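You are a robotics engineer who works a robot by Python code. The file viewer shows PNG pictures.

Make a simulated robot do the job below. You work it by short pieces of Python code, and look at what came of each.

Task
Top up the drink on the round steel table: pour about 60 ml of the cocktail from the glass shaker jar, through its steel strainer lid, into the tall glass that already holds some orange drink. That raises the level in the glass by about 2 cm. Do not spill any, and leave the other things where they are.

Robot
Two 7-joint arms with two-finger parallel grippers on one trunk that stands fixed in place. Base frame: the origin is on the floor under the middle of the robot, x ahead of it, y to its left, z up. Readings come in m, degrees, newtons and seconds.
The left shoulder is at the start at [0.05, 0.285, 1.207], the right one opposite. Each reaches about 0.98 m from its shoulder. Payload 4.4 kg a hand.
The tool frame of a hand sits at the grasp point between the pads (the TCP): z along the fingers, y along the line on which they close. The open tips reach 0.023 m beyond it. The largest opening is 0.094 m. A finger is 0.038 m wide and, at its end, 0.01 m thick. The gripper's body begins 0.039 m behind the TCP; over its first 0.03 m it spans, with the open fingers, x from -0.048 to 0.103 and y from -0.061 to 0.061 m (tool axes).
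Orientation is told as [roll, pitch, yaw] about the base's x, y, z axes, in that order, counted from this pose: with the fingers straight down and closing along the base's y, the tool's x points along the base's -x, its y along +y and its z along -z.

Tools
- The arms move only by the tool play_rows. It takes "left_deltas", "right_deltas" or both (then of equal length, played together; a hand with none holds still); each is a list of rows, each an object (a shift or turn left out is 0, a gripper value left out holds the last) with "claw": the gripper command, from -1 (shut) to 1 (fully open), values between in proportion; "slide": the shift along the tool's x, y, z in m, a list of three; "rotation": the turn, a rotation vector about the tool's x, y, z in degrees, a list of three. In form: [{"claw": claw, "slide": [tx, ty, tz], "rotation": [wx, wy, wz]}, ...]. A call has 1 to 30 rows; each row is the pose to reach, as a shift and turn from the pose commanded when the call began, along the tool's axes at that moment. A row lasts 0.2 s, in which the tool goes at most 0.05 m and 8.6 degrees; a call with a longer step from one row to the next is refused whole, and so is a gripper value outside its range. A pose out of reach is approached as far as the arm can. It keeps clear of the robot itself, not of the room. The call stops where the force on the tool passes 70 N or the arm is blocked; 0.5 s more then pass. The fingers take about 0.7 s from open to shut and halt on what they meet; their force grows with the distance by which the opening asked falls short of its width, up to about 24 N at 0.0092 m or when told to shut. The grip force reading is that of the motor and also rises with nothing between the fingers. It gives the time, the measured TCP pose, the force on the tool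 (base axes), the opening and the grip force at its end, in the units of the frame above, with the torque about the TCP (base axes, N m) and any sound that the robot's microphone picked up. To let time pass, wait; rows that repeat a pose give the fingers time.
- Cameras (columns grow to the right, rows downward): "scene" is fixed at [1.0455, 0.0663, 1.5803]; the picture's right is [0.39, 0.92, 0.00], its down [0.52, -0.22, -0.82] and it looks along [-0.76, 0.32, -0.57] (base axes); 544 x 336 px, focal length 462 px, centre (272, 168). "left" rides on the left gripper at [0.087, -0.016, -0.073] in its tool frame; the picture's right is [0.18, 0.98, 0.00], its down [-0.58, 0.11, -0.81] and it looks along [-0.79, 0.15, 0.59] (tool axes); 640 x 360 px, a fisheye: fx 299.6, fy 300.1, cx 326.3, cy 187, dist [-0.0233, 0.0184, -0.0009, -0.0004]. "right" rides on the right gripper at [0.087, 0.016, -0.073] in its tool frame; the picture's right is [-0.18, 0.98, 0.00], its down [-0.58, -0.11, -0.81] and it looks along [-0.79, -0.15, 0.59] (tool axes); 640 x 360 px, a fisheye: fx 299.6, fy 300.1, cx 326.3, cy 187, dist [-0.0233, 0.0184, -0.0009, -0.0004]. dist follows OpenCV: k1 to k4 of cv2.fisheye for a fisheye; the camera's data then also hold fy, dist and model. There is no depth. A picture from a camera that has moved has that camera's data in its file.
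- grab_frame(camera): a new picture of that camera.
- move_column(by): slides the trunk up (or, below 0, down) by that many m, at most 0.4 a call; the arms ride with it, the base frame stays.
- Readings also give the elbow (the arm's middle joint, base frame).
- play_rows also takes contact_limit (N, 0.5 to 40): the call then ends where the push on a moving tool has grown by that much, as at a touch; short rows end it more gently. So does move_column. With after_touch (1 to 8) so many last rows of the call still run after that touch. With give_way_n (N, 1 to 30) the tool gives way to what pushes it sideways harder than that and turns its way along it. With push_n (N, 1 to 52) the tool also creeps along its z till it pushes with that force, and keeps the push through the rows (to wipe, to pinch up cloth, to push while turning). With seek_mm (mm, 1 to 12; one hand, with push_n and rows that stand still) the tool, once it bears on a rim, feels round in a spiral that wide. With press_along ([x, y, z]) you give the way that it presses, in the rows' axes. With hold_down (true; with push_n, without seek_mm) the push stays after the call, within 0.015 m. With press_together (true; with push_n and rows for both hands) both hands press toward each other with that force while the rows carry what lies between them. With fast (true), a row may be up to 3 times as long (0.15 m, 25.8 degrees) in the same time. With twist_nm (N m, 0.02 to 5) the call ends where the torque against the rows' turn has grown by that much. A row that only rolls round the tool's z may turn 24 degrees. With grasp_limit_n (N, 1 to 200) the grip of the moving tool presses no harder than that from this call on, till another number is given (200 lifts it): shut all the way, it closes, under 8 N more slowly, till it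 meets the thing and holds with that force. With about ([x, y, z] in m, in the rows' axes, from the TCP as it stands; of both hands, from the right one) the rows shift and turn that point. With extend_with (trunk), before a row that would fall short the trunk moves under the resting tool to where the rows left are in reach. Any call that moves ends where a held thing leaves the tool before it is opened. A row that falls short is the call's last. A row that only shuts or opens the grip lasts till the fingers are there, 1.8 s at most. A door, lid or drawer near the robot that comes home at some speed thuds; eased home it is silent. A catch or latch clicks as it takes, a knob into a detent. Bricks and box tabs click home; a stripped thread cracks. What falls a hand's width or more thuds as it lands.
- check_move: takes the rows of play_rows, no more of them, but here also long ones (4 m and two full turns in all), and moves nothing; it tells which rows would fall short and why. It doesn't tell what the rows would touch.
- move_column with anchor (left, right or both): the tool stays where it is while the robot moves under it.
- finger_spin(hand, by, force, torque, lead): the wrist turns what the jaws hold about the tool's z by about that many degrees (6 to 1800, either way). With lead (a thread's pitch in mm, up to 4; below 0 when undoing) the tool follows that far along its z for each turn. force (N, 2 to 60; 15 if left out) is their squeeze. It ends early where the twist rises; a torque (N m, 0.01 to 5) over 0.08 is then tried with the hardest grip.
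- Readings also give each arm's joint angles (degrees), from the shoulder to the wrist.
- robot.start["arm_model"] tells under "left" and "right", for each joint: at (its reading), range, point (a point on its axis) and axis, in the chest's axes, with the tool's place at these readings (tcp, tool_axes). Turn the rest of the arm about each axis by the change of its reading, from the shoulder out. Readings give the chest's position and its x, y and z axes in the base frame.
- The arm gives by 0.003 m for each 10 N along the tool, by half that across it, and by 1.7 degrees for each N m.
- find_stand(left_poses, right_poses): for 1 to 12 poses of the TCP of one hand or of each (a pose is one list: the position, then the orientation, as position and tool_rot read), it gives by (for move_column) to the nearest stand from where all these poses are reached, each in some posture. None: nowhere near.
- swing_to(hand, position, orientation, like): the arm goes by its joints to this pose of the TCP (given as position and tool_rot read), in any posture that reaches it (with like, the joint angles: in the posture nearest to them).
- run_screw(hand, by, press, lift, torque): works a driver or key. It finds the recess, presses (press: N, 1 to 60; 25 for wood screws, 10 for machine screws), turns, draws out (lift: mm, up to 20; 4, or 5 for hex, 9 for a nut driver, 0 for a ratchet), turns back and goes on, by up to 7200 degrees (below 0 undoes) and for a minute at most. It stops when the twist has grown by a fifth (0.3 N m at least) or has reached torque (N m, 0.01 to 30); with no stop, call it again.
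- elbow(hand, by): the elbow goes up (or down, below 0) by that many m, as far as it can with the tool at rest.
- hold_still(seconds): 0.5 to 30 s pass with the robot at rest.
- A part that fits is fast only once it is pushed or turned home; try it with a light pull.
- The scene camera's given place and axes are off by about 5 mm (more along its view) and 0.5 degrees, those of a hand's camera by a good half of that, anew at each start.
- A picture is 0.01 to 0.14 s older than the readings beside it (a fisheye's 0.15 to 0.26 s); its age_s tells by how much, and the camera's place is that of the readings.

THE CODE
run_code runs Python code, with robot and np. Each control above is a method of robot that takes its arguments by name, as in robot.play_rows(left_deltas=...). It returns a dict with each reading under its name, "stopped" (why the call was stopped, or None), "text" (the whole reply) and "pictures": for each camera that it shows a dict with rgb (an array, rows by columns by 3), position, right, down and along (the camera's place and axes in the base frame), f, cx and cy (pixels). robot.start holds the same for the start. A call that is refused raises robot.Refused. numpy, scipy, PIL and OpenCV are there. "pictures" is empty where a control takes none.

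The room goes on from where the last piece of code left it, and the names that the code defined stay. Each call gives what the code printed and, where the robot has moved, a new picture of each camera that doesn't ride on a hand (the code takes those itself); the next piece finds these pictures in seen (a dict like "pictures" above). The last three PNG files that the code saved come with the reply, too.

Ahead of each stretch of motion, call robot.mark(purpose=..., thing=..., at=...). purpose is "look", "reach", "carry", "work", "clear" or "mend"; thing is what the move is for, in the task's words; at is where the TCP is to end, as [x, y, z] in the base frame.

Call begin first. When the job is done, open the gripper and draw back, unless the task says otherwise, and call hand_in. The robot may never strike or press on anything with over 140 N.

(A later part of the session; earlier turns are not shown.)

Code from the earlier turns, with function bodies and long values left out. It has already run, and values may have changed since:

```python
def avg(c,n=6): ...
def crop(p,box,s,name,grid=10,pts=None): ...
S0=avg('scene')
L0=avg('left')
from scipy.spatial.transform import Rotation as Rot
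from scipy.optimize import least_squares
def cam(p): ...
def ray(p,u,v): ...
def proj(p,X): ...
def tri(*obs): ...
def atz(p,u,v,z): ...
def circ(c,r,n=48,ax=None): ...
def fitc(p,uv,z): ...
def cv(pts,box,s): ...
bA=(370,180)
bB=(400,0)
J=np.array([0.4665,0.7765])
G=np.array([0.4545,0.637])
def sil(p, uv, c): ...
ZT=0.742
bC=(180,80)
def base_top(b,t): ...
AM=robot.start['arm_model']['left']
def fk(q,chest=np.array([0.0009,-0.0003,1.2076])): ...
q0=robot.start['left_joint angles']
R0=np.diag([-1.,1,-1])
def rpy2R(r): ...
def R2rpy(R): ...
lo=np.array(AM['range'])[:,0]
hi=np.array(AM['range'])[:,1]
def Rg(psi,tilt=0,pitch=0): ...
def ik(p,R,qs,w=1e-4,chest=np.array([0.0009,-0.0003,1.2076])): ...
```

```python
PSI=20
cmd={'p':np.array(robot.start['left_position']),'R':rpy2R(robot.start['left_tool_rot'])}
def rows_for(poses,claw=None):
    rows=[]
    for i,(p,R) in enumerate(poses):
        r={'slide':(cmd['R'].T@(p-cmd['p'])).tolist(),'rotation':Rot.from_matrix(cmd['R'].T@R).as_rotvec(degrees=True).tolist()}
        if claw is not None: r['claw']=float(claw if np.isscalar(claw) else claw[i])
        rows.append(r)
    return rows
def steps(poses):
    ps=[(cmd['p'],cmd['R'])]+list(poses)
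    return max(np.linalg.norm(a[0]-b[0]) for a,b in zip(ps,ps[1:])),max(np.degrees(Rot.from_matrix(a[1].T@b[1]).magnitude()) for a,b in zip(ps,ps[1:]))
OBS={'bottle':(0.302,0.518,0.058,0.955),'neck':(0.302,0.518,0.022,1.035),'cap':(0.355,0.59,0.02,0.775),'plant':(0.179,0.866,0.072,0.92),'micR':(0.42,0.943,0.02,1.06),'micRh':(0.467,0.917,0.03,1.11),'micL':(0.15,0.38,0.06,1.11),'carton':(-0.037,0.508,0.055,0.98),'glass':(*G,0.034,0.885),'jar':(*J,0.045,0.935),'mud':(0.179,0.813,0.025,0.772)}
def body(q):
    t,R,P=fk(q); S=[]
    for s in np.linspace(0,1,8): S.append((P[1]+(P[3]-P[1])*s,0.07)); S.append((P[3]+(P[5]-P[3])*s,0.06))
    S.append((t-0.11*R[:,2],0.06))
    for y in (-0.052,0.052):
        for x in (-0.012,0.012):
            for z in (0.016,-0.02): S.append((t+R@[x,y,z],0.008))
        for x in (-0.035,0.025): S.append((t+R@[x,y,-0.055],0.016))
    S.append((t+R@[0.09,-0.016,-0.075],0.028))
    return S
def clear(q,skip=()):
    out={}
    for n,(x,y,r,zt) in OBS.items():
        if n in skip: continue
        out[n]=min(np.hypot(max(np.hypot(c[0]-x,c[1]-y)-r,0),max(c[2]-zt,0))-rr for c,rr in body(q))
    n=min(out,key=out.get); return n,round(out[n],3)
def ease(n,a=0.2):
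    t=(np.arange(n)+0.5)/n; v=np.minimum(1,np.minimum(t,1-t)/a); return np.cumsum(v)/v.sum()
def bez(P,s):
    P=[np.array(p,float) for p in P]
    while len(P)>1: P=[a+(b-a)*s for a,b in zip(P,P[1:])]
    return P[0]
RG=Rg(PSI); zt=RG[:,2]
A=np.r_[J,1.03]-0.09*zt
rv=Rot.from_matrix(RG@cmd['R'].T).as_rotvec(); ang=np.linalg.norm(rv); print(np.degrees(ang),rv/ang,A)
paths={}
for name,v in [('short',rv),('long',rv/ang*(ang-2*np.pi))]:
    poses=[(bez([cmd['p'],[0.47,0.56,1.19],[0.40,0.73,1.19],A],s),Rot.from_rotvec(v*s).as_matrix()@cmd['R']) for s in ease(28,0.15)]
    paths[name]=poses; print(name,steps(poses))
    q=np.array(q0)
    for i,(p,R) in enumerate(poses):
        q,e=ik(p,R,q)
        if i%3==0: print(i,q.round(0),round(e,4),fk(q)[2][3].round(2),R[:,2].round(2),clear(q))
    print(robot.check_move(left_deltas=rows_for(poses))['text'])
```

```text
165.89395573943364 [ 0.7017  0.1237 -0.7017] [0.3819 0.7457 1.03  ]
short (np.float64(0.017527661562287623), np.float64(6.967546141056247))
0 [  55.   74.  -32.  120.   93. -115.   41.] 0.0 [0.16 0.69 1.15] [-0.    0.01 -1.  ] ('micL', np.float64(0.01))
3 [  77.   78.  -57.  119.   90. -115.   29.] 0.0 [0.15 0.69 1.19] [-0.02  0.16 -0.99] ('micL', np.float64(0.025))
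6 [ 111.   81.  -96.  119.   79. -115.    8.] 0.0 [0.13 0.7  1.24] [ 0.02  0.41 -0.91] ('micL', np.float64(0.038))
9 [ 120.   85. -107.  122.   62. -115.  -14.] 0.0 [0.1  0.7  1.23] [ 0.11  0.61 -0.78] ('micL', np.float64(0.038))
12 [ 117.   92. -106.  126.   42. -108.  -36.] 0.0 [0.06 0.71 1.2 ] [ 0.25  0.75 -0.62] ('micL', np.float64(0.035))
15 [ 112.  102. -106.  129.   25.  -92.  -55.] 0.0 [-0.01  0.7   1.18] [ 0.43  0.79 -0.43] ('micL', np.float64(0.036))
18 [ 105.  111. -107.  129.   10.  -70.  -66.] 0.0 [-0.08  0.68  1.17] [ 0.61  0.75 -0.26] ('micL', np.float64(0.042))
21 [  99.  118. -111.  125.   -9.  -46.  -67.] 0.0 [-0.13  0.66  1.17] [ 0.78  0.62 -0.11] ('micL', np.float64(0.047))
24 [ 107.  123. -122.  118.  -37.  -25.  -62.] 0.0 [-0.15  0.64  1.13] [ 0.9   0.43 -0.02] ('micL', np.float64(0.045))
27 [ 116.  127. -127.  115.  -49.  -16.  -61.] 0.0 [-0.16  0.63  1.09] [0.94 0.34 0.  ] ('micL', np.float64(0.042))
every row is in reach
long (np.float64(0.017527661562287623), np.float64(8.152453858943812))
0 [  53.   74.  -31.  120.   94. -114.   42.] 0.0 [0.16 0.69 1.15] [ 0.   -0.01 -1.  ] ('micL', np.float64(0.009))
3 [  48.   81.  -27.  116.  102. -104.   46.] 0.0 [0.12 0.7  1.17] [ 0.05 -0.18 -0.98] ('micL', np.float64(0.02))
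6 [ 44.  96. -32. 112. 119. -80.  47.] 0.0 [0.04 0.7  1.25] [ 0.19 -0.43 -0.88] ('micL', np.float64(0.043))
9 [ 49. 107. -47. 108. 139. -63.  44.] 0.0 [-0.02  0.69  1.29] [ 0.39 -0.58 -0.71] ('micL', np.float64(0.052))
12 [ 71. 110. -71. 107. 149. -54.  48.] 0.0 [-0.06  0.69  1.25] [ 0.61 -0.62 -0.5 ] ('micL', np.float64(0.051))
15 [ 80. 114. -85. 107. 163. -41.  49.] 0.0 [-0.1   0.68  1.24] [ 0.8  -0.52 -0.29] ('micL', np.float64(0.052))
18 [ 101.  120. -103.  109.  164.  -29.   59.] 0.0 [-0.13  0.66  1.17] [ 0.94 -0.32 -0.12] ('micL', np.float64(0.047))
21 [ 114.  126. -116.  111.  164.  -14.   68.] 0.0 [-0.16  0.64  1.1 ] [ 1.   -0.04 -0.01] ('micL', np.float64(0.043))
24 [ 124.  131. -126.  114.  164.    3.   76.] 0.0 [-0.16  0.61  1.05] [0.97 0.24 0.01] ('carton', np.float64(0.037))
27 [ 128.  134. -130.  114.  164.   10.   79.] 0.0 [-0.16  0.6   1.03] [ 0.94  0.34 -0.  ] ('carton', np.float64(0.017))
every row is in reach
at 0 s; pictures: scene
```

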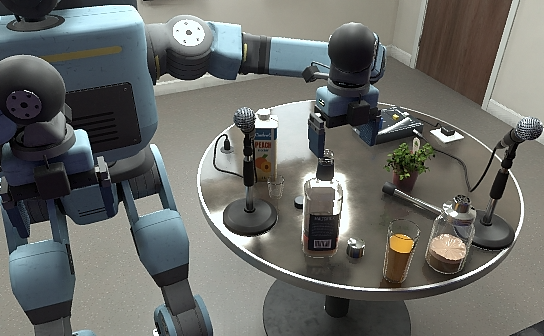

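```python
for A in [np.r_[J,1.04]-0.08*zt]:
  for seed in [[0,100,-55,110,-60,-60,-20],[20,100,-75,110,-60,-60,-20],[-10,100,-35,110,-60,-60,-20],[0,100,-55,110,120,60,160]]:
    qA,e=ik(A,RG,np.array(seed,float)); print('==',qA.round(0),round(e,4))
    for s in np.linspace(0,1,11):
        q=np.array(q0)*(1-s)+qA*s; t,R,Pt=fk(q)
        print(round(s,1),t.round(3),R[:,2].round(2),'el',Pt[3].round(2),'wr',Pt[5].round(2),clear(q,('micL',)))
print(R2rpy(RG), rpy2R(R2rpy(RG))-RG)
```

```text
== [  5. 118. -64. 114. -56. -63.  -9.] 0.0
0.0 [0.446 0.46  1.156] [ 0.  0. -1.] el [0.16 0.69 1.15] wr [0.45 0.46 1.32] ('neck', np.float64(0.127))
0.1 [0.463 0.51  1.114] [ 0.07  0.19 -0.98] el [0.13 0.69 1.16] wr [0.45 0.48 1.27] ('neck', np.float64(0.124))
0.2 [0.469 0.565 1.082] [ 0.12  0.41 -0.9 ] el [0.11 0.7  1.17] wr [0.45 0.5  1.23] ('neck', np.float64(0.079))
0.3 [0.466 0.621 1.061] [ 0.16  0.62 -0.77] el [0.08 0.7  1.19] wr [0.44 0.52 1.19] ('neck', np.float64(0.056))
0.4 [0.459 0.672 1.052] [ 0.21  0.79 -0.58] el [0.06 0.7  1.21] wr [0.43 0.54 1.15] ('neck', np.float64(0.073))
0.5 [0.449 0.713 1.053] [ 0.28  0.89 -0.36] el [0.05 0.7  1.24] wr [0.4  0.57 1.11] ('neck', np.float64(0.055))
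0.6 [0.44  0.742 1.058] [ 0.39  0.91 -0.15] el [0.04 0.7  1.27] wr [0.38 0.59 1.08] ('neck', np.float64(0.037))
0.7 [0.432 0.757 1.063] [0.53 0.85 0.02] el [0.03 0.7  1.3 ] wr [0.35 0.62 1.06] ('neck', np.float64(0.033))
0.8 [0.423 0.761 1.063] [0.69 0.71 0.11] el [0.03 0.69 1.33] wr [0.31 0.65 1.05] ('neck', np.float64(0.046))
0.9 [0.411 0.757 1.056] [0.84 0.54 0.11] el [0.03 0.68 1.36] wr [0.28 0.67 1.04] ('bottle', np.float64(0.068))
1.0 [0.391 0.749 1.04 ] [0.94 0.34 0.  ] el [0.04 0.66 1.39] wr [0.24 0.69 1.04] ('jar', np.float64(0.092))
== [ 22. 115. -74. 114. -59. -55. -15.] 0.0
0.0 [0.446 0.46  1.156] [ 0.  0. -1.] el [0.16 0.69 1.15] wr [0.45 0.46 1.32] ('neck', np.float64(0.127))
0.1 [0.467 0.506 1.12 ] [ 0.1   0.19 -0.98] el [0.14 0.69 1.16] wr [0.45 0.48 1.28] ('neck', np.float64(0.126))
0.2 [0.479 0.559 1.092] [ 0.18  0.4  -0.9 ] el [0.11 0.7  1.17] wr [0.45 0.49 1.24] ('neck', np.float64(0.087))
0.3 [0.483 0.613 1.075] [ 0.24  0.6  -0.76] el [0.09 0.7  1.19] wr [0.44 0.52 1.2 ] ('neck', np.float64(0.069))
0.4 [0.48  0.662 1.069] [ 0.3   0.76 -0.58] el [0.07 0.7  1.21] wr [0.43 0.54 1.16] ('neck', np.float64(0.084))
0.5 [0.473 0.702 1.069] [ 0.38  0.85 -0.36] el [0.05 0.7  1.23] wr [0.41 0.56 1.13] ('neck', np.float64(0.066))
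0.6 [0.464 0.73  1.073] [ 0.48  0.87 -0.16] el [0.03 0.7  1.25] wr [0.39 0.59 1.1 ] ('neck', np.float64(0.049))
0.7 [0.453 0.747 1.075] [0.6  0.8  0.01] el [0.02 0.7  1.28] wr [0.36 0.62 1.07] ('neck', np.float64(0.038))
0.8 [0.439 0.753 1.072] [0.73 0.68 0.1 ] el [0.01 0.69 1.3 ] wr [0.32 0.64 1.06] ('neck', np.float64(0.047))
0.9 [0.419 0.752 1.06 ] [0.85 0.51 0.1 ] el [0.   0.68 1.33] wr [0.28 0.67 1.04] ('bottle', np.float64(0.07))
1.0 [0.391 0.749 1.04 ] [0.94 0.34 0.  ] el [-0.    0.67  1.36] wr [0.24 0.69 1.04] ('jar', np.float64(0.092))
== [ -4. 120. -59. 114. -54. -67.  -6.] 0.0
0.0 [0.446 0.46  1.156] [ 0.  0. -1.] el [0.16 0.69 1.15] wr [0.45 0.46 1.32] ('neck', np.float64(0.127))
0.1 [0.459 0.512 1.111] [ 0.05  0.2  -0.98] el [0.13 0.69 1.16] wr [0.45 0.48 1.27] ('neck', np.float64(0.123))
0.2 [0.462 0.569 1.076] [ 0.09  0.42 -0.9 ] el [0.1  0.7  1.17] wr [0.45 0.5  1.22] ('neck', np.float64(0.074))
0.3 [0.456 0.627 1.054] [ 0.11  0.63 -0.77] el [0.08 0.7  1.19] wr [0.44 0.52 1.18] ('neck', np.float64(0.05))
0.4 [0.445 0.679 1.044] [ 0.15  0.8  -0.58] el [0.06 0.7  1.22] wr [0.42 0.55 1.14] ('neck', np.float64(0.068))
0.5 [0.433 0.721 1.045] [ 0.22  0.91 -0.36] el [0.05 0.7  1.25] wr [0.4  0.57 1.1 ] ('neck', np.float64(0.05))
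0.6 [0.424 0.749 1.052] [ 0.34  0.93 -0.14] el [0.04 0.7  1.28] wr [0.37 0.6  1.07] ('neck', np.float64(0.032))
0.7 [0.418 0.765 1.059] [0.49 0.87 0.03] el [0.04 0.69 1.31] wr [0.34 0.62 1.05] ('neck', np.float64(0.031))
0.8 [0.413 0.767 1.061] [0.66 0.74 0.12] el [0.05 0.68 1.34] wr [0.3  0.65 1.04] ('neck', np.float64(0.048))
0.9 [0.405 0.761 1.055] [0.83 0.55 0.11] el [0.06 0.67 1.38] wr [0.27 0.67 1.04] ('bottle', np.float64(0.068))
1.0 [0.391 0.749 1.04 ] [0.94 0.34 0.  ] el [0.08 0.66 1.4 ] wr [0.24 0.69 1.04] ('jar', np.float64(0.092))
== [  5. 118. -64. 114. 124.  63. 171.] 0.0
0.0 [0.446 0.46  1.156] [ 0.  0. -1.] el [0.16 0.69 1.15] wr [0.45 0.46 1.32] ('neck', np.float64(0.127))
0.1 [0.462 0.449 1.114] [ 0.07 -0.18 -0.98] el [0.13 0.69 1.16] wr [0.45 0.48 1.27] ('neck', np.float64(0.119))
0.2 [0.475 0.445 1.077] [ 0.16 -0.33 -0.93] el [0.11 0.7  1.17] wr [0.45 0.5  1.23] ('neck', np.float64(0.108))
0.3 [0.487 0.451 1.047] [ 0.28 -0.43 -0.85] el [0.08 0.7  1.19] wr [0.44 0.52 1.19] ('neck', np.float64(0.091))
0.4 [0.495 0.468 1.022] [ 0.43 -0.47 -0.77] el [0.06 0.7  1.21] wr [0.43 0.54 1.15] ('neck', np.float64(0.077))
0.5 [0.5   0.497 1.003] [ 0.59 -0.44 -0.67] el [0.05 0.7  1.24] wr [0.4  0.57 1.11] ('neck', np.float64(0.055))
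0.6 [0.497 0.539 0.99 ] [ 0.74 -0.34 -0.57] el [0.04 0.7  1.27] wr [0.38 0.59 1.08] ('neck', np.float64(0.037))
0.7 [0.486 0.589 0.985] [ 0.86 -0.19 -0.47] el [0.03 0.7  1.3 ] wr [0.35 0.62 1.06] ('neck', np.float64(0.033))
0.8 [0.464 0.645 0.99 ] [ 0.94 -0.   -0.34] el [0.03 0.69 1.33] wr [0.31 0.65 1.05] ('neck', np.float64(0.046))
0.9 [0.432 0.701 1.008] [ 0.96  0.19 -0.19] el [0.03 0.68 1.36] wr [0.28 0.67 1.04] ('jar', np.float64(0.057))
1.0 [0.391 0.749 1.04 ] [0.94 0.34 0.  ] el [0.04 0.66 1.39] wr [0.24 0.69 1.04] ('jar', np.float64(0.092))
[160.  90.   0.] [[-0.  0. -0.]
 [ 0.  0.  0.]
 [-0.  0.  0.]]
at 0 s; pictures: none, as the robot has not moved
```

```python
A=np.r_[J,1.10]-0.085*zt
qA,e=ik(A,RG,np.array([22,110,-75,110,-60,-55,-15.]));print(qA.round(0),e)
print([clear(np.array(q0)*(1-s)+qA*s,('micL',)) for s in np.linspace(0,1,11)])
def show(r):
    print({k:r[k] for k in r if k.startswith('left') or k in('stopped','time_s','chest position','sound')})
robot.mark(purpose='reach',thing='glass shaker jar',at=(np.r_[J,0.822]-0.009*zt).tolist())
r=robot.swing_to(hand='left',position=A.tolist(),orientation=[160,90,0],like=qA.tolist())
print(r['text'])
cmd={'p':A.copy(),'R':RG.copy()}
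L1=avg('left'); crop(L1,(0,0,640,360),2,'a.png',40)
```

```text
[ 25. 122. -72. 118. -57. -51. -13.] 1.4138195273375261e-08
[('neck', np.float64(0.127)), ('neck', np.float64(0.131)), ('neck', np.float64(0.092)), ('neck', np.float64(0.077)), ('neck', np.float64(0.096)), ('neck', np.float64(0.088)), ('neck', np.float64(0.069)), ('neck', np.float64(0.06)), ('neck', np.float64(0.067)), ('neck', np.float64(0.087)), ('micRh', np.float64(0.104))]
time_s: 3.9
left_position: [0.3868, 0.7471, 1.099]
left_tool_rot: [-39.7, 89.9, 160.5]
left_force: [-0.3, 0.2, -0.8]
left_wrist_torque: [0.03, -0.01, 0.03]
left_gripper_width: 0.0941
left_grip_force: 0.1
left_joint angles: [25.6, 121.8, -71.8, 117.6, -56.5, -50.0, -13.8]
left_elbow: [-0.0307, 0.6532, 1.3927]
right_position: [0.511, 0.0014, 1.1946]
right_tool_rot: [0.0, 0.0, 0.0]
right_force: [-0.3, 0.6, 0.3]
right_wrist_torque: [0.0, -0.01, 0.01]
right_gripper_width: 0.094
right_grip_force: 0.0
right_joint angles: [90.8, 14.5, -70.2, 99.1, -85.9, 109.6, -94.6]
right_elbow: [0.4596, -0.3704, 1.2208]
trunk travel left (down, up): [-0.286, 0.277]
chest position: [0.001, -0.0002, 1.2071]
chest axes: [[1.0, 0.0, -0.0001], [0.0, 1.0, 0.0], [0.0001, 0.0, 1.0]]
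at 4 s; pictures: scene, a.png
```

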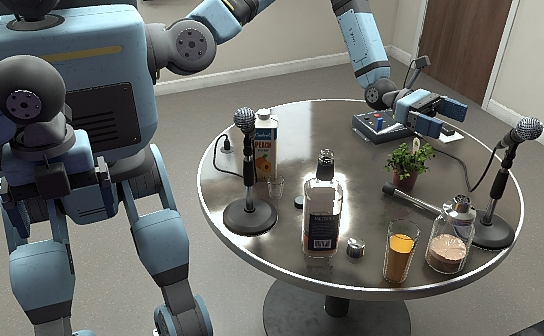

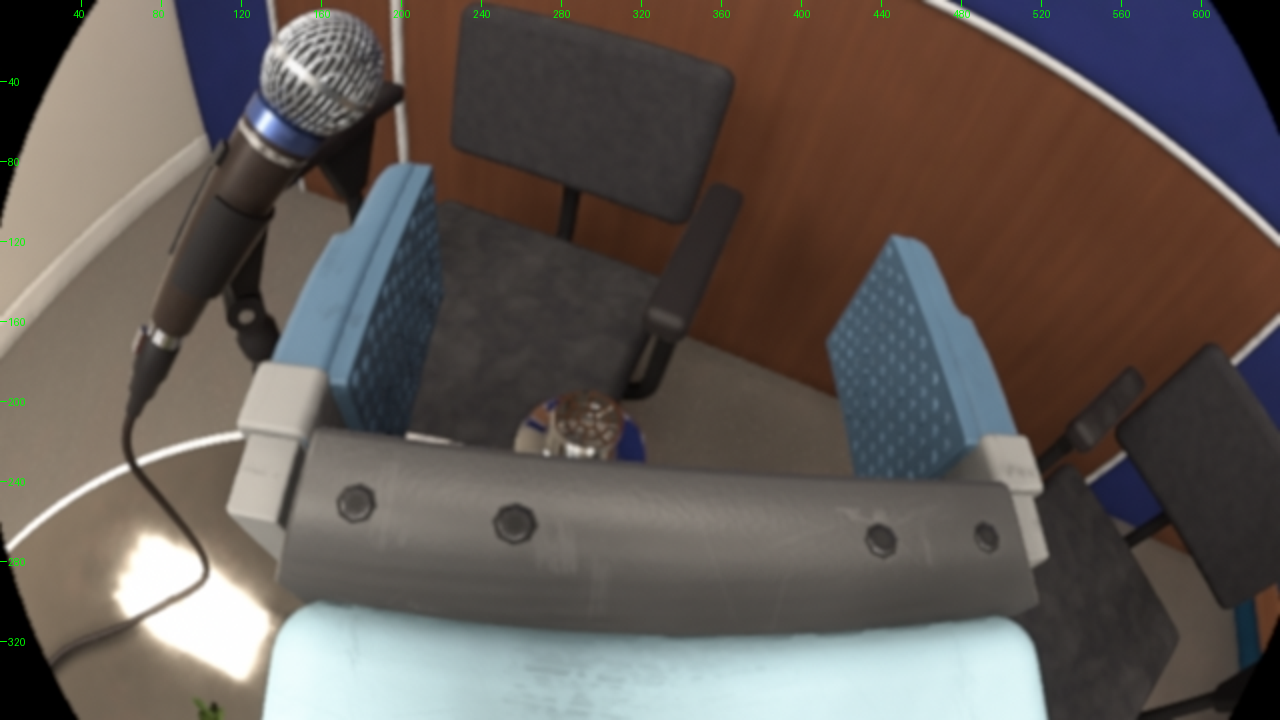

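```python
print(tri((S0,461.7,199),(L0,547.3,84.5),(L1,293.5,209)), tri((L0,547.3,84.5),(L1,293.5,209)))
def go(poses,claw=None,**kw):
    r=robot.play_rows(left_deltas=rows_for(poses,claw),**kw)
    if r['stopped'] is None: cmd['p'],cmd['R']=poses[-1][0].copy(),poses[-1][1].copy()
    else: cmd['p'],cmd['R']=np.array(r['left_position']),rpy2R(r['left_tool_rot']); print('STOPPED',r['stopped'])
    return r
def line(p,n,R=None,a=0.25):
    R=cmd['R'] if R is None else R; v=Rot.from_matrix(R@cmd['R'].T).as_rotvec()
    return [(cmd['p']+(np.array(p)-cmd['p'])*s,Rot.from_rotvec(v*s).as_matrix()@cmd['R']) for s in ease(n,a)]
B=np.r_[J,0.94]-0.085*zt
r=go(line(B,7)); show(r); print(clear(r['left_joint angles']))
L2=avg('left'); crop(L2,(0,0,640,360),2,'a.png',40)
crop(L1,(250,185,330,240),10,'b.png',5)
```

```text
(array([0.4657, 0.7779, 0.9298]), [array([-0.3,  1.2]), array([2.4, 0.6]), array([1.4, 0.1])]) (array([0.469 , 0.7803, 0.9233]), [array([0. , 0.1]), array([-0.,  0.])])
{'stopped': None, 'time_s': 5.8, 'left_position': [0.3875, 0.7456, 0.9389], 'left_tool_rot': [-54.6, 89.8, 145.4], 'left_force': [0.4, -0.8, 0.3], 'left_wrist_torque': [0.02, -0.02, 0.03], 'left_gripper_width': 0.0941, 'left_grip_force': 0.0, 'left_joint angles': [21.9, 103.1, -79.9, 106.8, -62.5, -62.1, -16.1], 'left_elbow': [0.0242, 0.6981, 1.2805], "left joints allow a turn about the tool's z of": [160.0, -190.0], 'chest position': [0.0009, -0.0002, 1.2072]}
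('jar', np.float64(0.032))
at 6 s; pictures: scene, a.png, b.png
```

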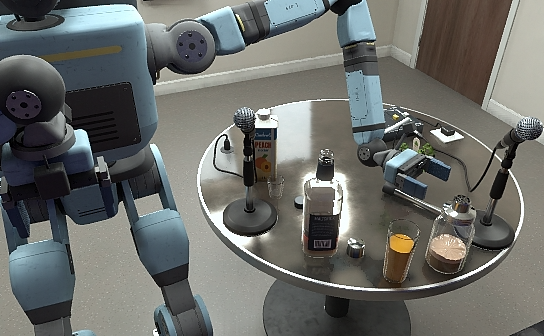

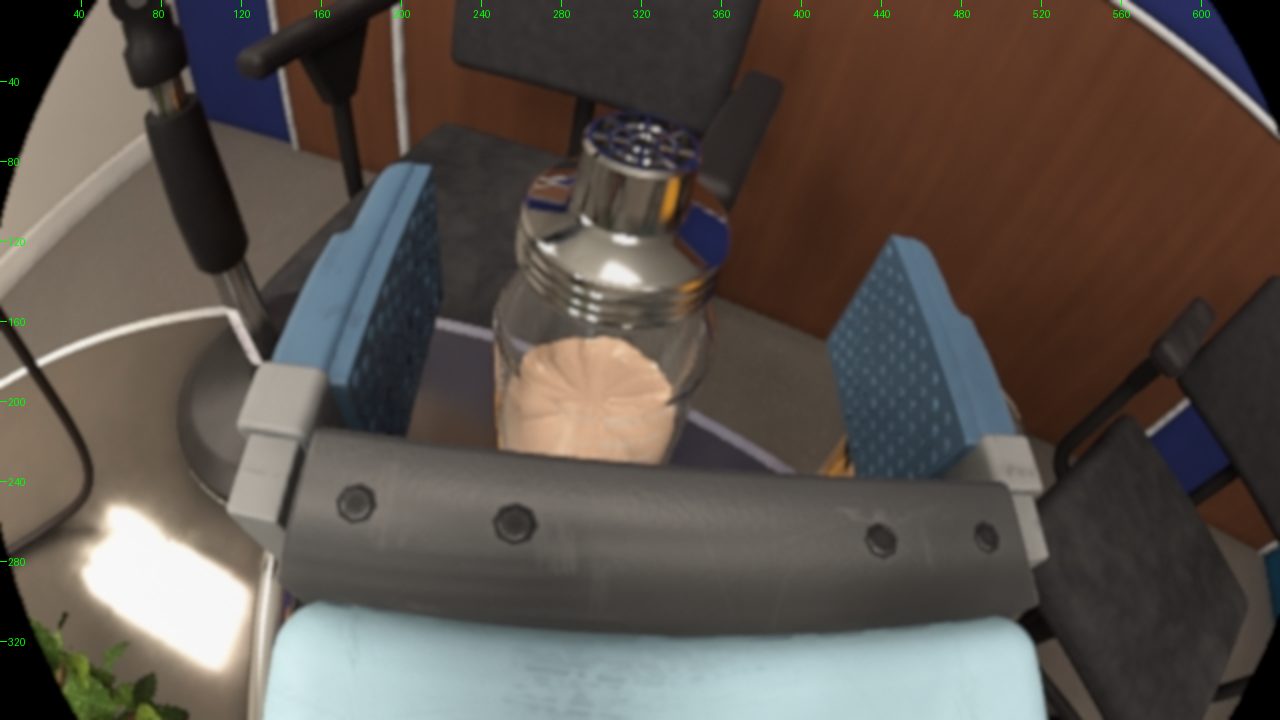

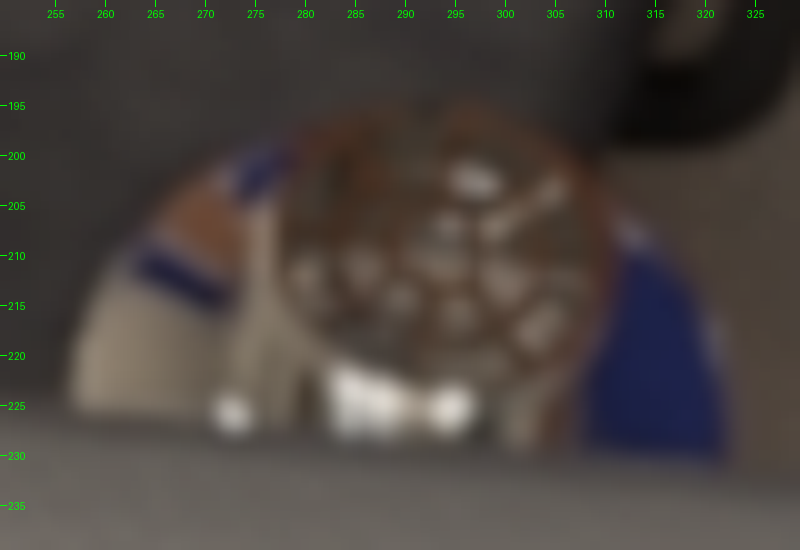

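```python
crop(L2,(230,45,390,240),6,'a.png',10)
crop(L2,(140,70,260,230),7,'b.png',10)
crop(L2,(400,100,520,250),7,'c.png',10)
print(tri((S0,461.7,199),(L0,547.3,84.5),(L1,294,210),(L2,321,70.5)))
print(tri((L0,547.3,84.5),(L1,294,210),(L2,321,70.5)))
print(tri((L1,294,210),(L2,321,70.5)))
Rm=rpy2R(r['left_tool_rot']); pm=np.array(r['left_position'])
print(Rm.T@(L2['position']-pm), cam(L2)@Rm)
r2=r
```

```text
(array([0.4655, 0.7774, 0.9295]), [array([-0.6,  1.3]), array([2.2, 0.2]), array([ 1.3, -0.4]), array([-0.5, -1.1])])
(array([0.4678, 0.7781, 0.9261]), [array([0.5, 0.2]), array([ 1.2, -0.6]), array([-1.2,  1.5])])
(array([0.465 , 0.7777, 0.929 ]), [array([0.8, 0.1]), array([-1.3, -0.2])])
[ 0.0856 -0.0173 -0.0744] [[ 0.1849  0.9828  0.0012]
 [-0.5821  0.1105 -0.8055]
 [-0.7918  0.1483  0.5925]]
at 6 s; pictures: a.png, b.png, c.png
```

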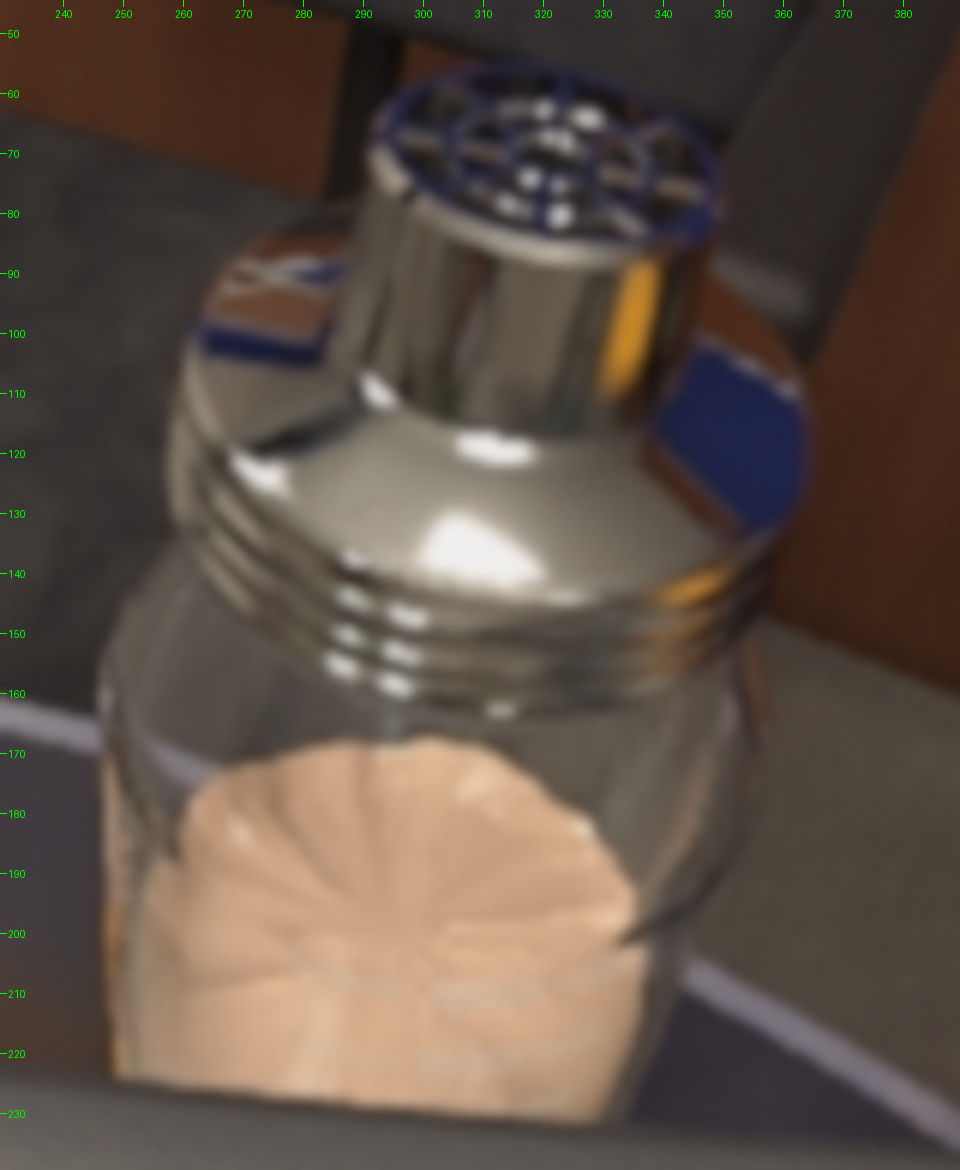

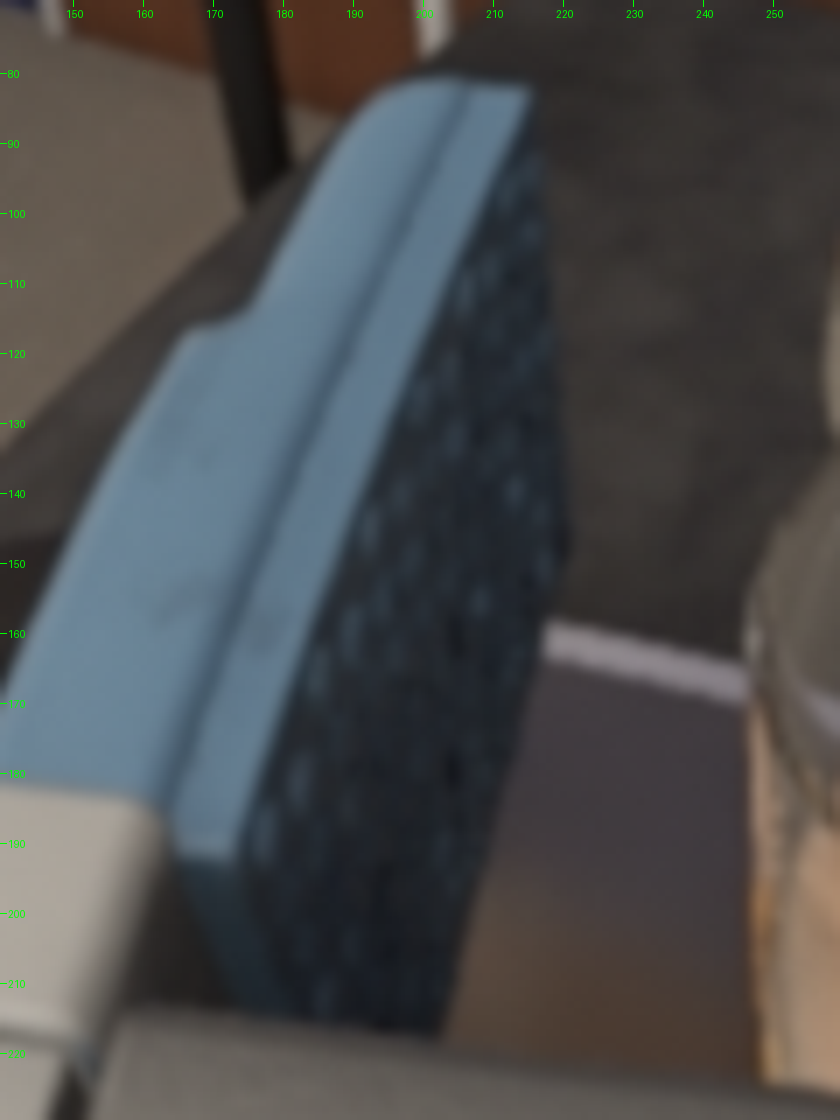

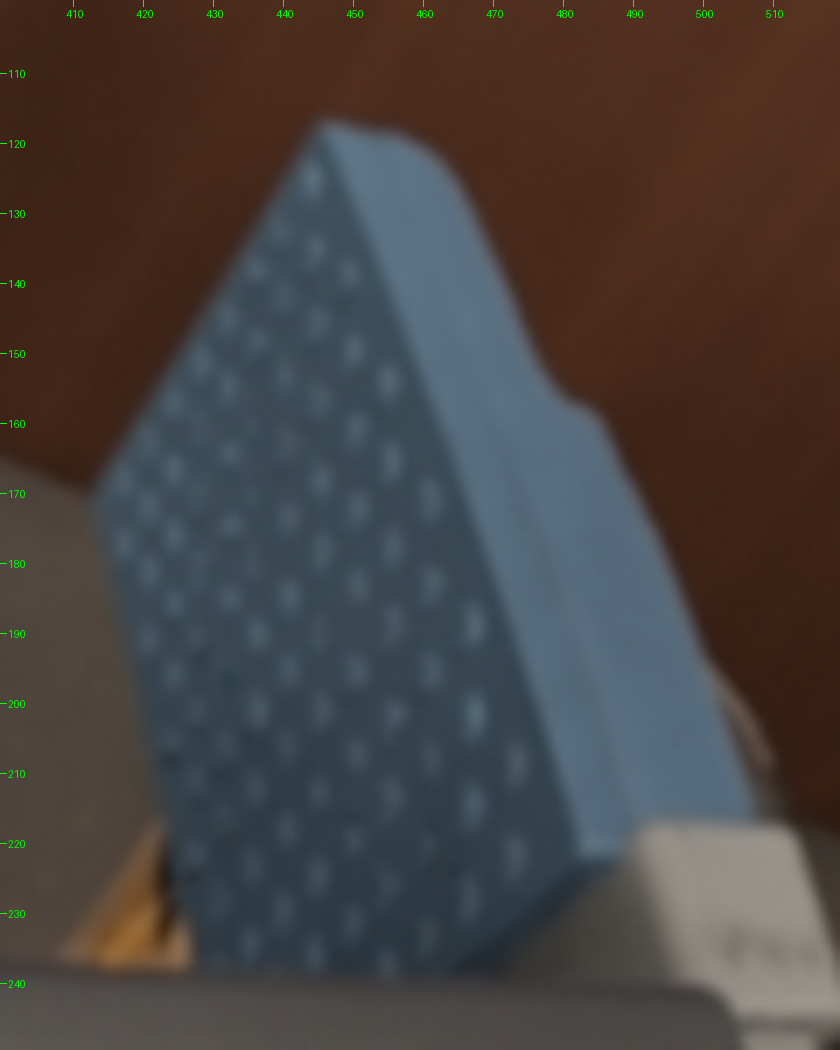

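```python
Tc={'position':Rm.T@(L2['position']-pm),'right':Rm.T@L2['right'],'down':Rm.T@L2['down'],'along':Rm.T@L2['along']}
Tc={**L2,**Tc}
fpx=np.array([(215.5,82),(221.3,147),(173,192),(445.3,116.5),(412.7,170.5),(482.5,222)])
def fpts(w,zt_,zb): return np.array([(w,-.04705,zt_),(-w,-.04705,zt_),(w,-.04705,zb),(w,.04705,zt_),(-w,.04705,zt_),(w,.04705,zb)])
print(proj(Tc,fpts(.019,.023,-.023))-fpx)
def corr(p,x):
    C=cam(p); C2=Rot.from_rotvec(x[3:6]).as_matrix()@C
    return {**p,'position':p['position']+C.T@x[:3],'right':C2[0],'down':C2[1],'along':C2[2]}
feat=[[(S0,461.7,199),(L0,547.3,84.5),(L1,294,210),(L2,321,70.5)],
      [(S0,529.5,127.5),(L1,160.5,36)],
      [(S0,403.8,228.8),(L0,461,27)],[(S0,401.3,243),(L0,452,15.8)],[(S0,485.5,221.5),(L0,570,43)],
      [(S0,447.5,247.7),(L0,503.5,35.5),(L2,296,199.5)]]
X0=np.array([tri(*f)[0] for f in feat])
def res(x):
    h,s,g,X=x[:6],x[6:12],x[12:15],x[15:].reshape(-1,3)
    o=[h[:3]/.002,h[3:]/np.radians(.25),s[:3]/[.004,.004,.008],s[3:]/np.radians(.4),(g-[.019,.023,-.023])/[.0005,.0005,.003]]
    o.append((proj(corr(Tc,h),fpts(*g))-fpx).ravel()/0.7)
    for f,Xi in zip(feat,X):
        for p,u,v in f: o.append((proj(corr(p,h if p.get('model') else s),Xi)[0]-[u,v])/0.7)
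    return np.concatenate(o)
sol=least_squares(res,np.r_[np.zeros(12),.019,.023,-.023,X0.ravel()],x_scale=1e-3)
hx,sx=sol.x[:6],sol.x[6:12]
print(hx,sx,sol.x[12:15]);print(sol.x[15:].reshape(-1,3));print(sol.fun.round(1))
J=sol.x[15:17].copy()
bD=(230,45)
print(sil(corr(L2,hx),cv([(113,1070),(105,930),(102,780),(99,690),(167,470),(183,360),(368,150)],bD,6),J))
print(sil(corr(L2,hx),cv([(628,1110),(683,970),(735,850),(765,730),(785,570),(812,440),(724,200)],bD,6),J))
print(Rm.T@(np.r_[J,0.93]-pm))
```

```text
[[  4.6267  -5.2831]
 [  3.4786  -3.787 ]
 [  8.8667 -25.7251]
 [ -1.5345  -4.6936]
 [ -1.269   -3.8185]
 [ -6.4732 -21.8994]]
[-0.0005 -0.0031  0.0025  0.0072 -0.0061 -0.0038] [ 0.0007  0.0015  0.0057  0.004  -0.0014  0.0002] [ 0.0185  0.0225 -0.0284]
[[0.4679 0.7771 0.9281]
 [0.4694 0.9145 1.0813]
 [0.4568 0.6379 0.8789]
 [0.4573 0.6409 0.8362]
 [0.4206 0.9494 0.7629]
 [0.4708 0.7768 0.7814]]
[-0.3 -1.5  1.3  1.6 -1.4 -0.9  0.2  0.4  0.7  0.6 -0.2  0.  -0.9 -0.9 -1.8  0.8 -0.4  0.4  0.4 -0.7  0.1  0.1  0.1 -0.3 -0.5 -0.4 -0.4 -0.2  0.2  0.6  0.2  1.3 -0.2
 -0.6  0.2 -0.2  0.4 -0.1 -0.2 -0.5  0.3  0.3  0.2  0.5 -0.3 -0.3 -0.2 -0.1  0.1  0.1  0.   0.6 -0.6 -0.3  0.9  0.   0.7]
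[(0.046, 0.7464), (0.0457, 0.7912), (0.0449, 0.8284), (0.0449, 0.8472), (0.0365, 0.8832), (0.0351, 0.8993), (0.0178, 0.9262)]
[(-0.0455, 0.7651), (-0.0444, 0.8083), (-0.0444, 0.8386), (-0.0419, 0.8616), (-0.037, 0.8864), (-0.0348, 0.905), (-0.0183, 0.9288)]
[-0.0087 -0.0021  0.0864]
at 6 s; pictures: none, as the robot has not moved
```

```python
ZG=0.818
C=np.r_[J,ZG]-0.058*zt
poses=[(bez([cmd['p'],np.r_[J,0.825]-0.083*zt,C],s),RG) for s in ease(8,0.3)]
r=go(poses); show(r); print(clear(r['left_joint angles'],('jar',)))
L3=avg('left'); crop(L3,(180,0,480,250),4,'a.png',10)
r3=r
```

```text
{'stopped': None, 'time_s': 7.6, 'left_position': [0.4147, 0.7579, 0.8189], 'left_tool_rot': [-39.6, 89.9, 160.5], 'left_force': [0.3, 1.0, 0.5], 'left_wrist_torque': [-0.01, 0.0, 0.0], 'left_gripper_width': 0.0941, 'left_grip_force': 0.0, 'left_joint angles': [19.7, 86.8, -80.7, 89.9, -66.4, -64.0, -14.0], 'left_elbow': [0.07, 0.7023, 1.1672], "left joints allow a turn about the tool's z of": [150.0, -180.0], 'chest position': [0.0009, -0.0002, 1.2071]}
('micL', np.float64(0.024))
at 8 s; pictures: scene, a.png
```

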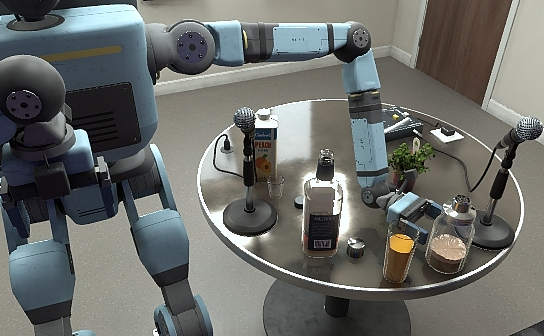

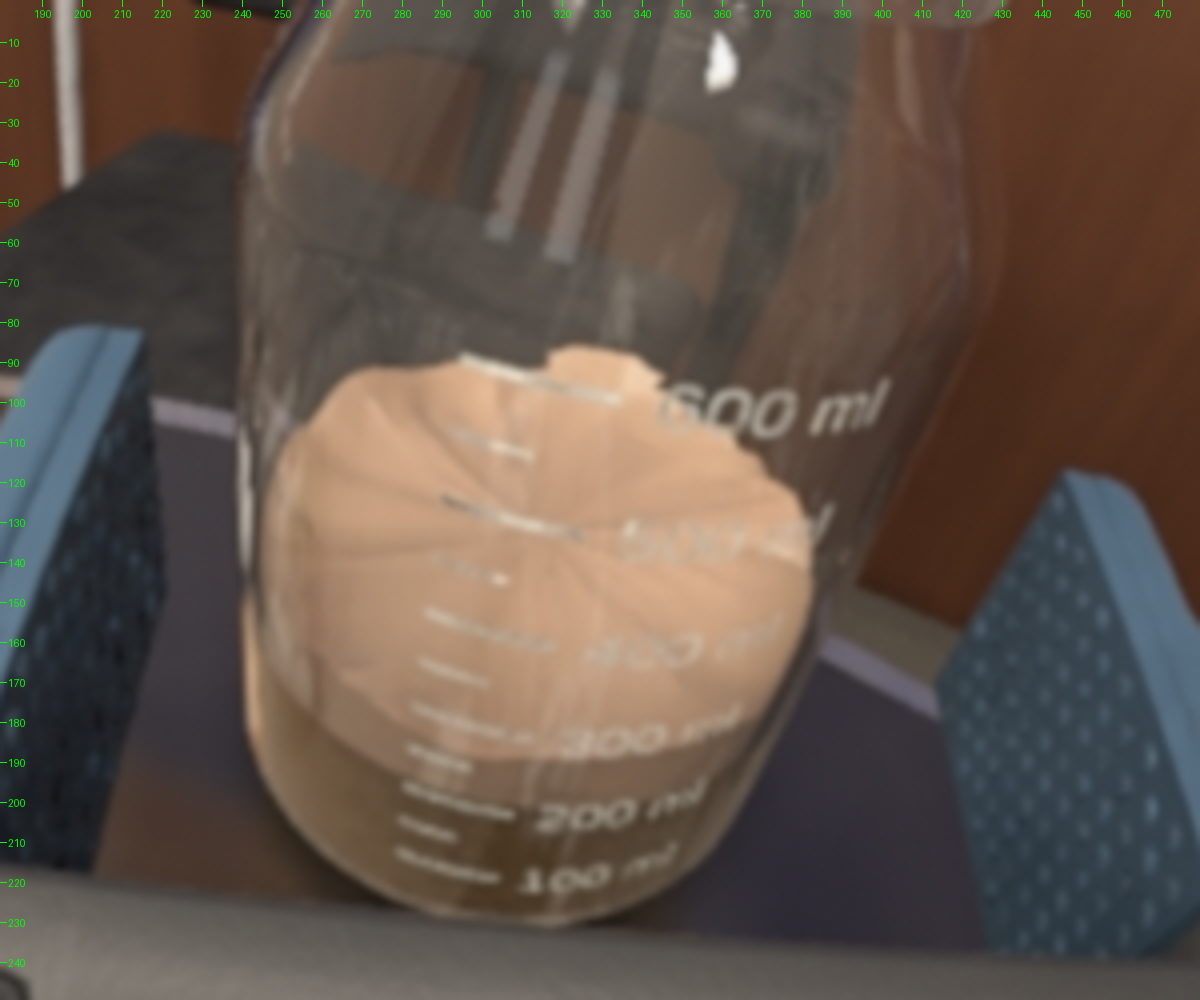

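```python
bE=(180,0);L3c=corr(L3,hx)
le=cv([(239,200),(237,300),(237,400),(239,500),(243,620),(245,700)],bE,4)
ri=cv([(972,345),(925,450),(890,520),(858,583),(822,655),(790,720)],bE,4)
print(sil(L3c,le,J));print(sil(L3c,ri,J))
bot=cv([(262,790),(300,845),(360,890),(450,920),(550,926),(650,903),(720,850)],bE,4)
for z in (0.736,0.74,0.744): print(z,fitc(L3c,bot,z))
Rm=rpy2R(r['left_tool_rot']); pm=np.array(r['left_position'])
print(Rm.T@(np.r_[J,ZG]-pm), RG.T@(pm-cmd['p']), Rot.from_matrix(RG.T@Rm).as_rotvec(degrees=True))
pts=np.vstack([proj(L3c,circ(np.r_[J,z],0.0445,120)) for z in np.arange(0.74,0.86,0.015)])
crop(L3,(220,0,440,240),5,'a.png',10,pts)
S3=avg('scene'); crop(S3,(340,130,500,300),6,'b.png',10)
```

```text
[(0.0426, 0.8368), (0.0427, 0.823), (0.0428, 0.8077), (0.0428, 0.7903), (0.0429, 0.7655), (0.0434, 0.7458)]
[(-0.0451, 0.8399), (-0.0456, 0.8244), (-0.0455, 0.8126), (-0.0455, 0.8009), (-0.0457, 0.7861), (-0.0459, 0.7712)]
0.736 (array([0.4749, 0.7781, 0.0484]), np.float64(0.0005))
0.74 (array([0.4719, 0.7774, 0.0474]), np.float64(0.0005))
0.744 (array([0.4687, 0.7767, 0.0462]), np.float64(0.0004))
[-0.0008  0.0002  0.0566] [ 0.0009 -0.0001  0.0014] [ 0.1    -0.0771  0.0637]
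at 8 s; pictures: a.png, b.png
```

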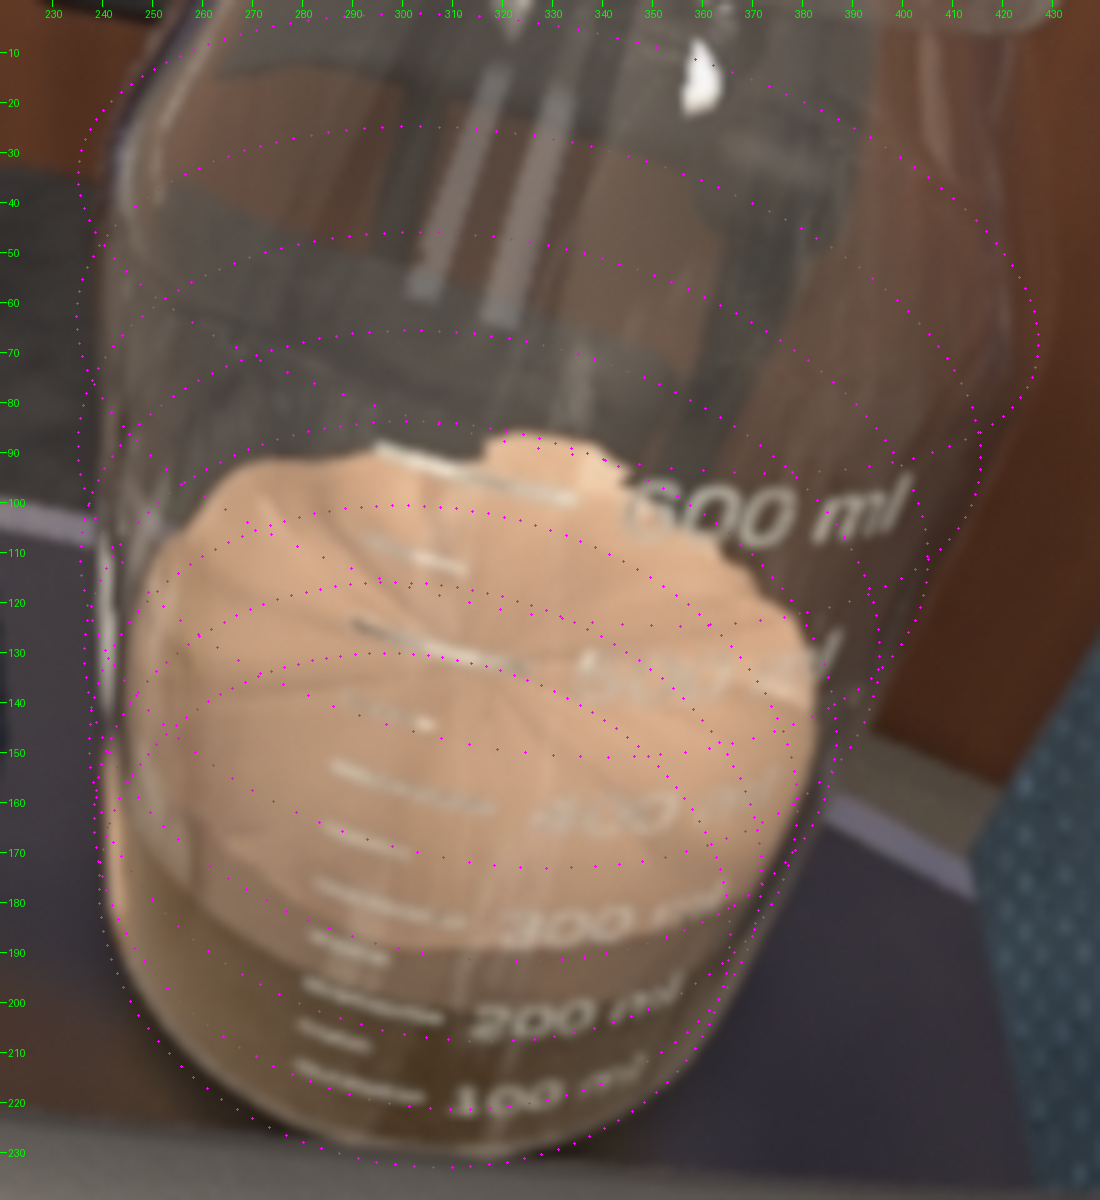

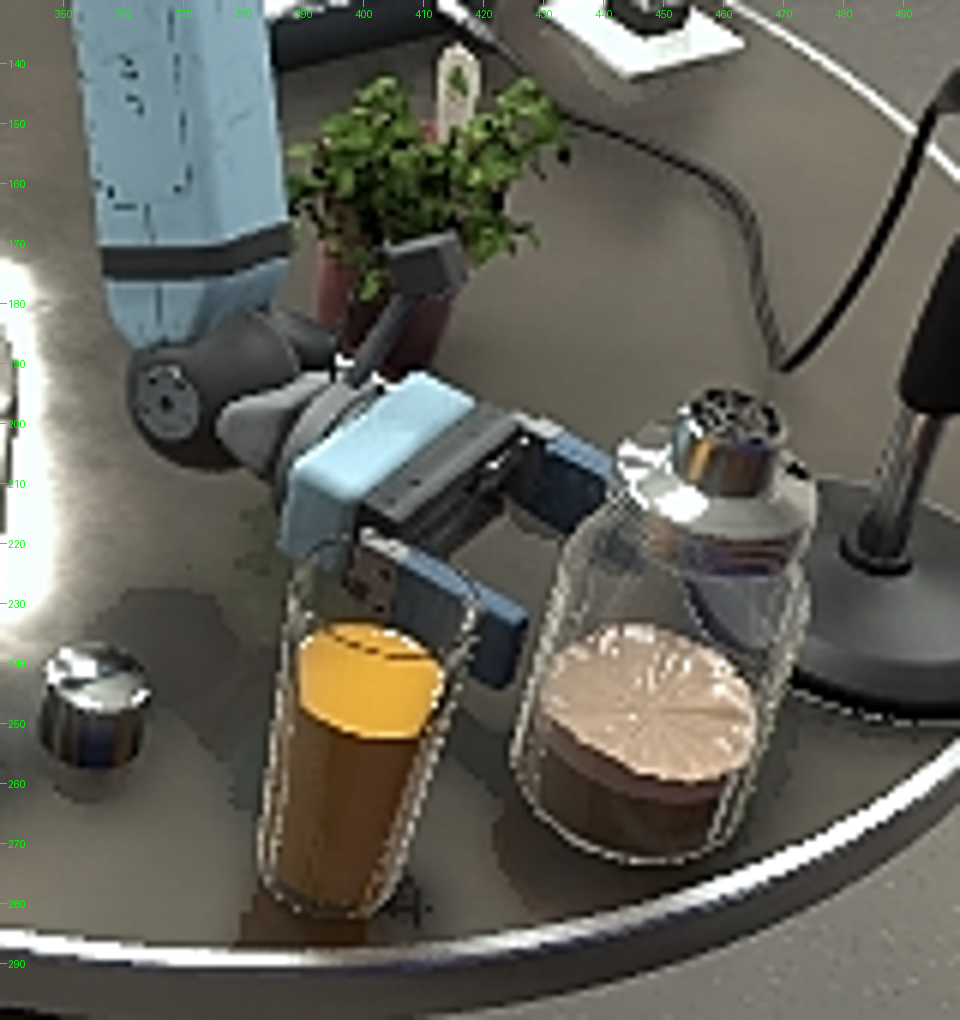

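```python
g=robot.grab_frame(camera='scene'); print([k for k in g])
J=J+0.0014*RG[:2,1]
D=np.r_[J,ZG]-0.0095*zt
robot.mark(purpose='reach',thing='glass shaker jar',at=D.tolist())
poses=[(bez([cmd['p'],np.r_[J,ZG]-0.048*zt,np.r_[J,ZG]-0.03*zt,D],s),RG) for s in ease(7,0.3)]
r=go(poses); show(r)
L4=avg('left'); L4c=corr(L4,hx)
pts=np.vstack([proj(L4c,circ(np.r_[J,z],0.0443,120)) for z in np.arange(0.80,0.86,0.015)])
crop(L4,(130,0,530,280),3,'a.png',20,pts)
Rm=rpy2R(r['left_tool_rot']); pm=np.array(r['left_position'])
print(Rm.T@(np.r_[J,ZG]-pm))
S4=avg('scene'); crop(S4,(340,130,500,300),6,'b.png',10); r4=r
```

```text
['stopped', 'text', 'taken', 'pictures']
{'stopped': None, 'time_s': 9.3, 'left_position': [0.46, 0.7731, 0.8178], 'left_tool_rot': [-37.0, 89.9, 163.2], 'left_force': [-0.2, 0.4, 0.0], 'left_wrist_torque': [0.02, 0.0, 0.0], 'left_gripper_width': 0.0941, 'left_grip_force': 0.1, 'left_joint angles': [22.6, 83.4, -77.7, 84.0, -67.1, -57.7, -13.9], 'left_elbow': [0.0786, 0.6998, 1.1475], "left joints allow a turn about the tool's z of": [160.0, -180.0], 'chest position': [0.001, -0.0001, 1.2071]}
[0.0002 0.0004 0.0088]
at 9 s; pictures: scene, a.png, b.png
```

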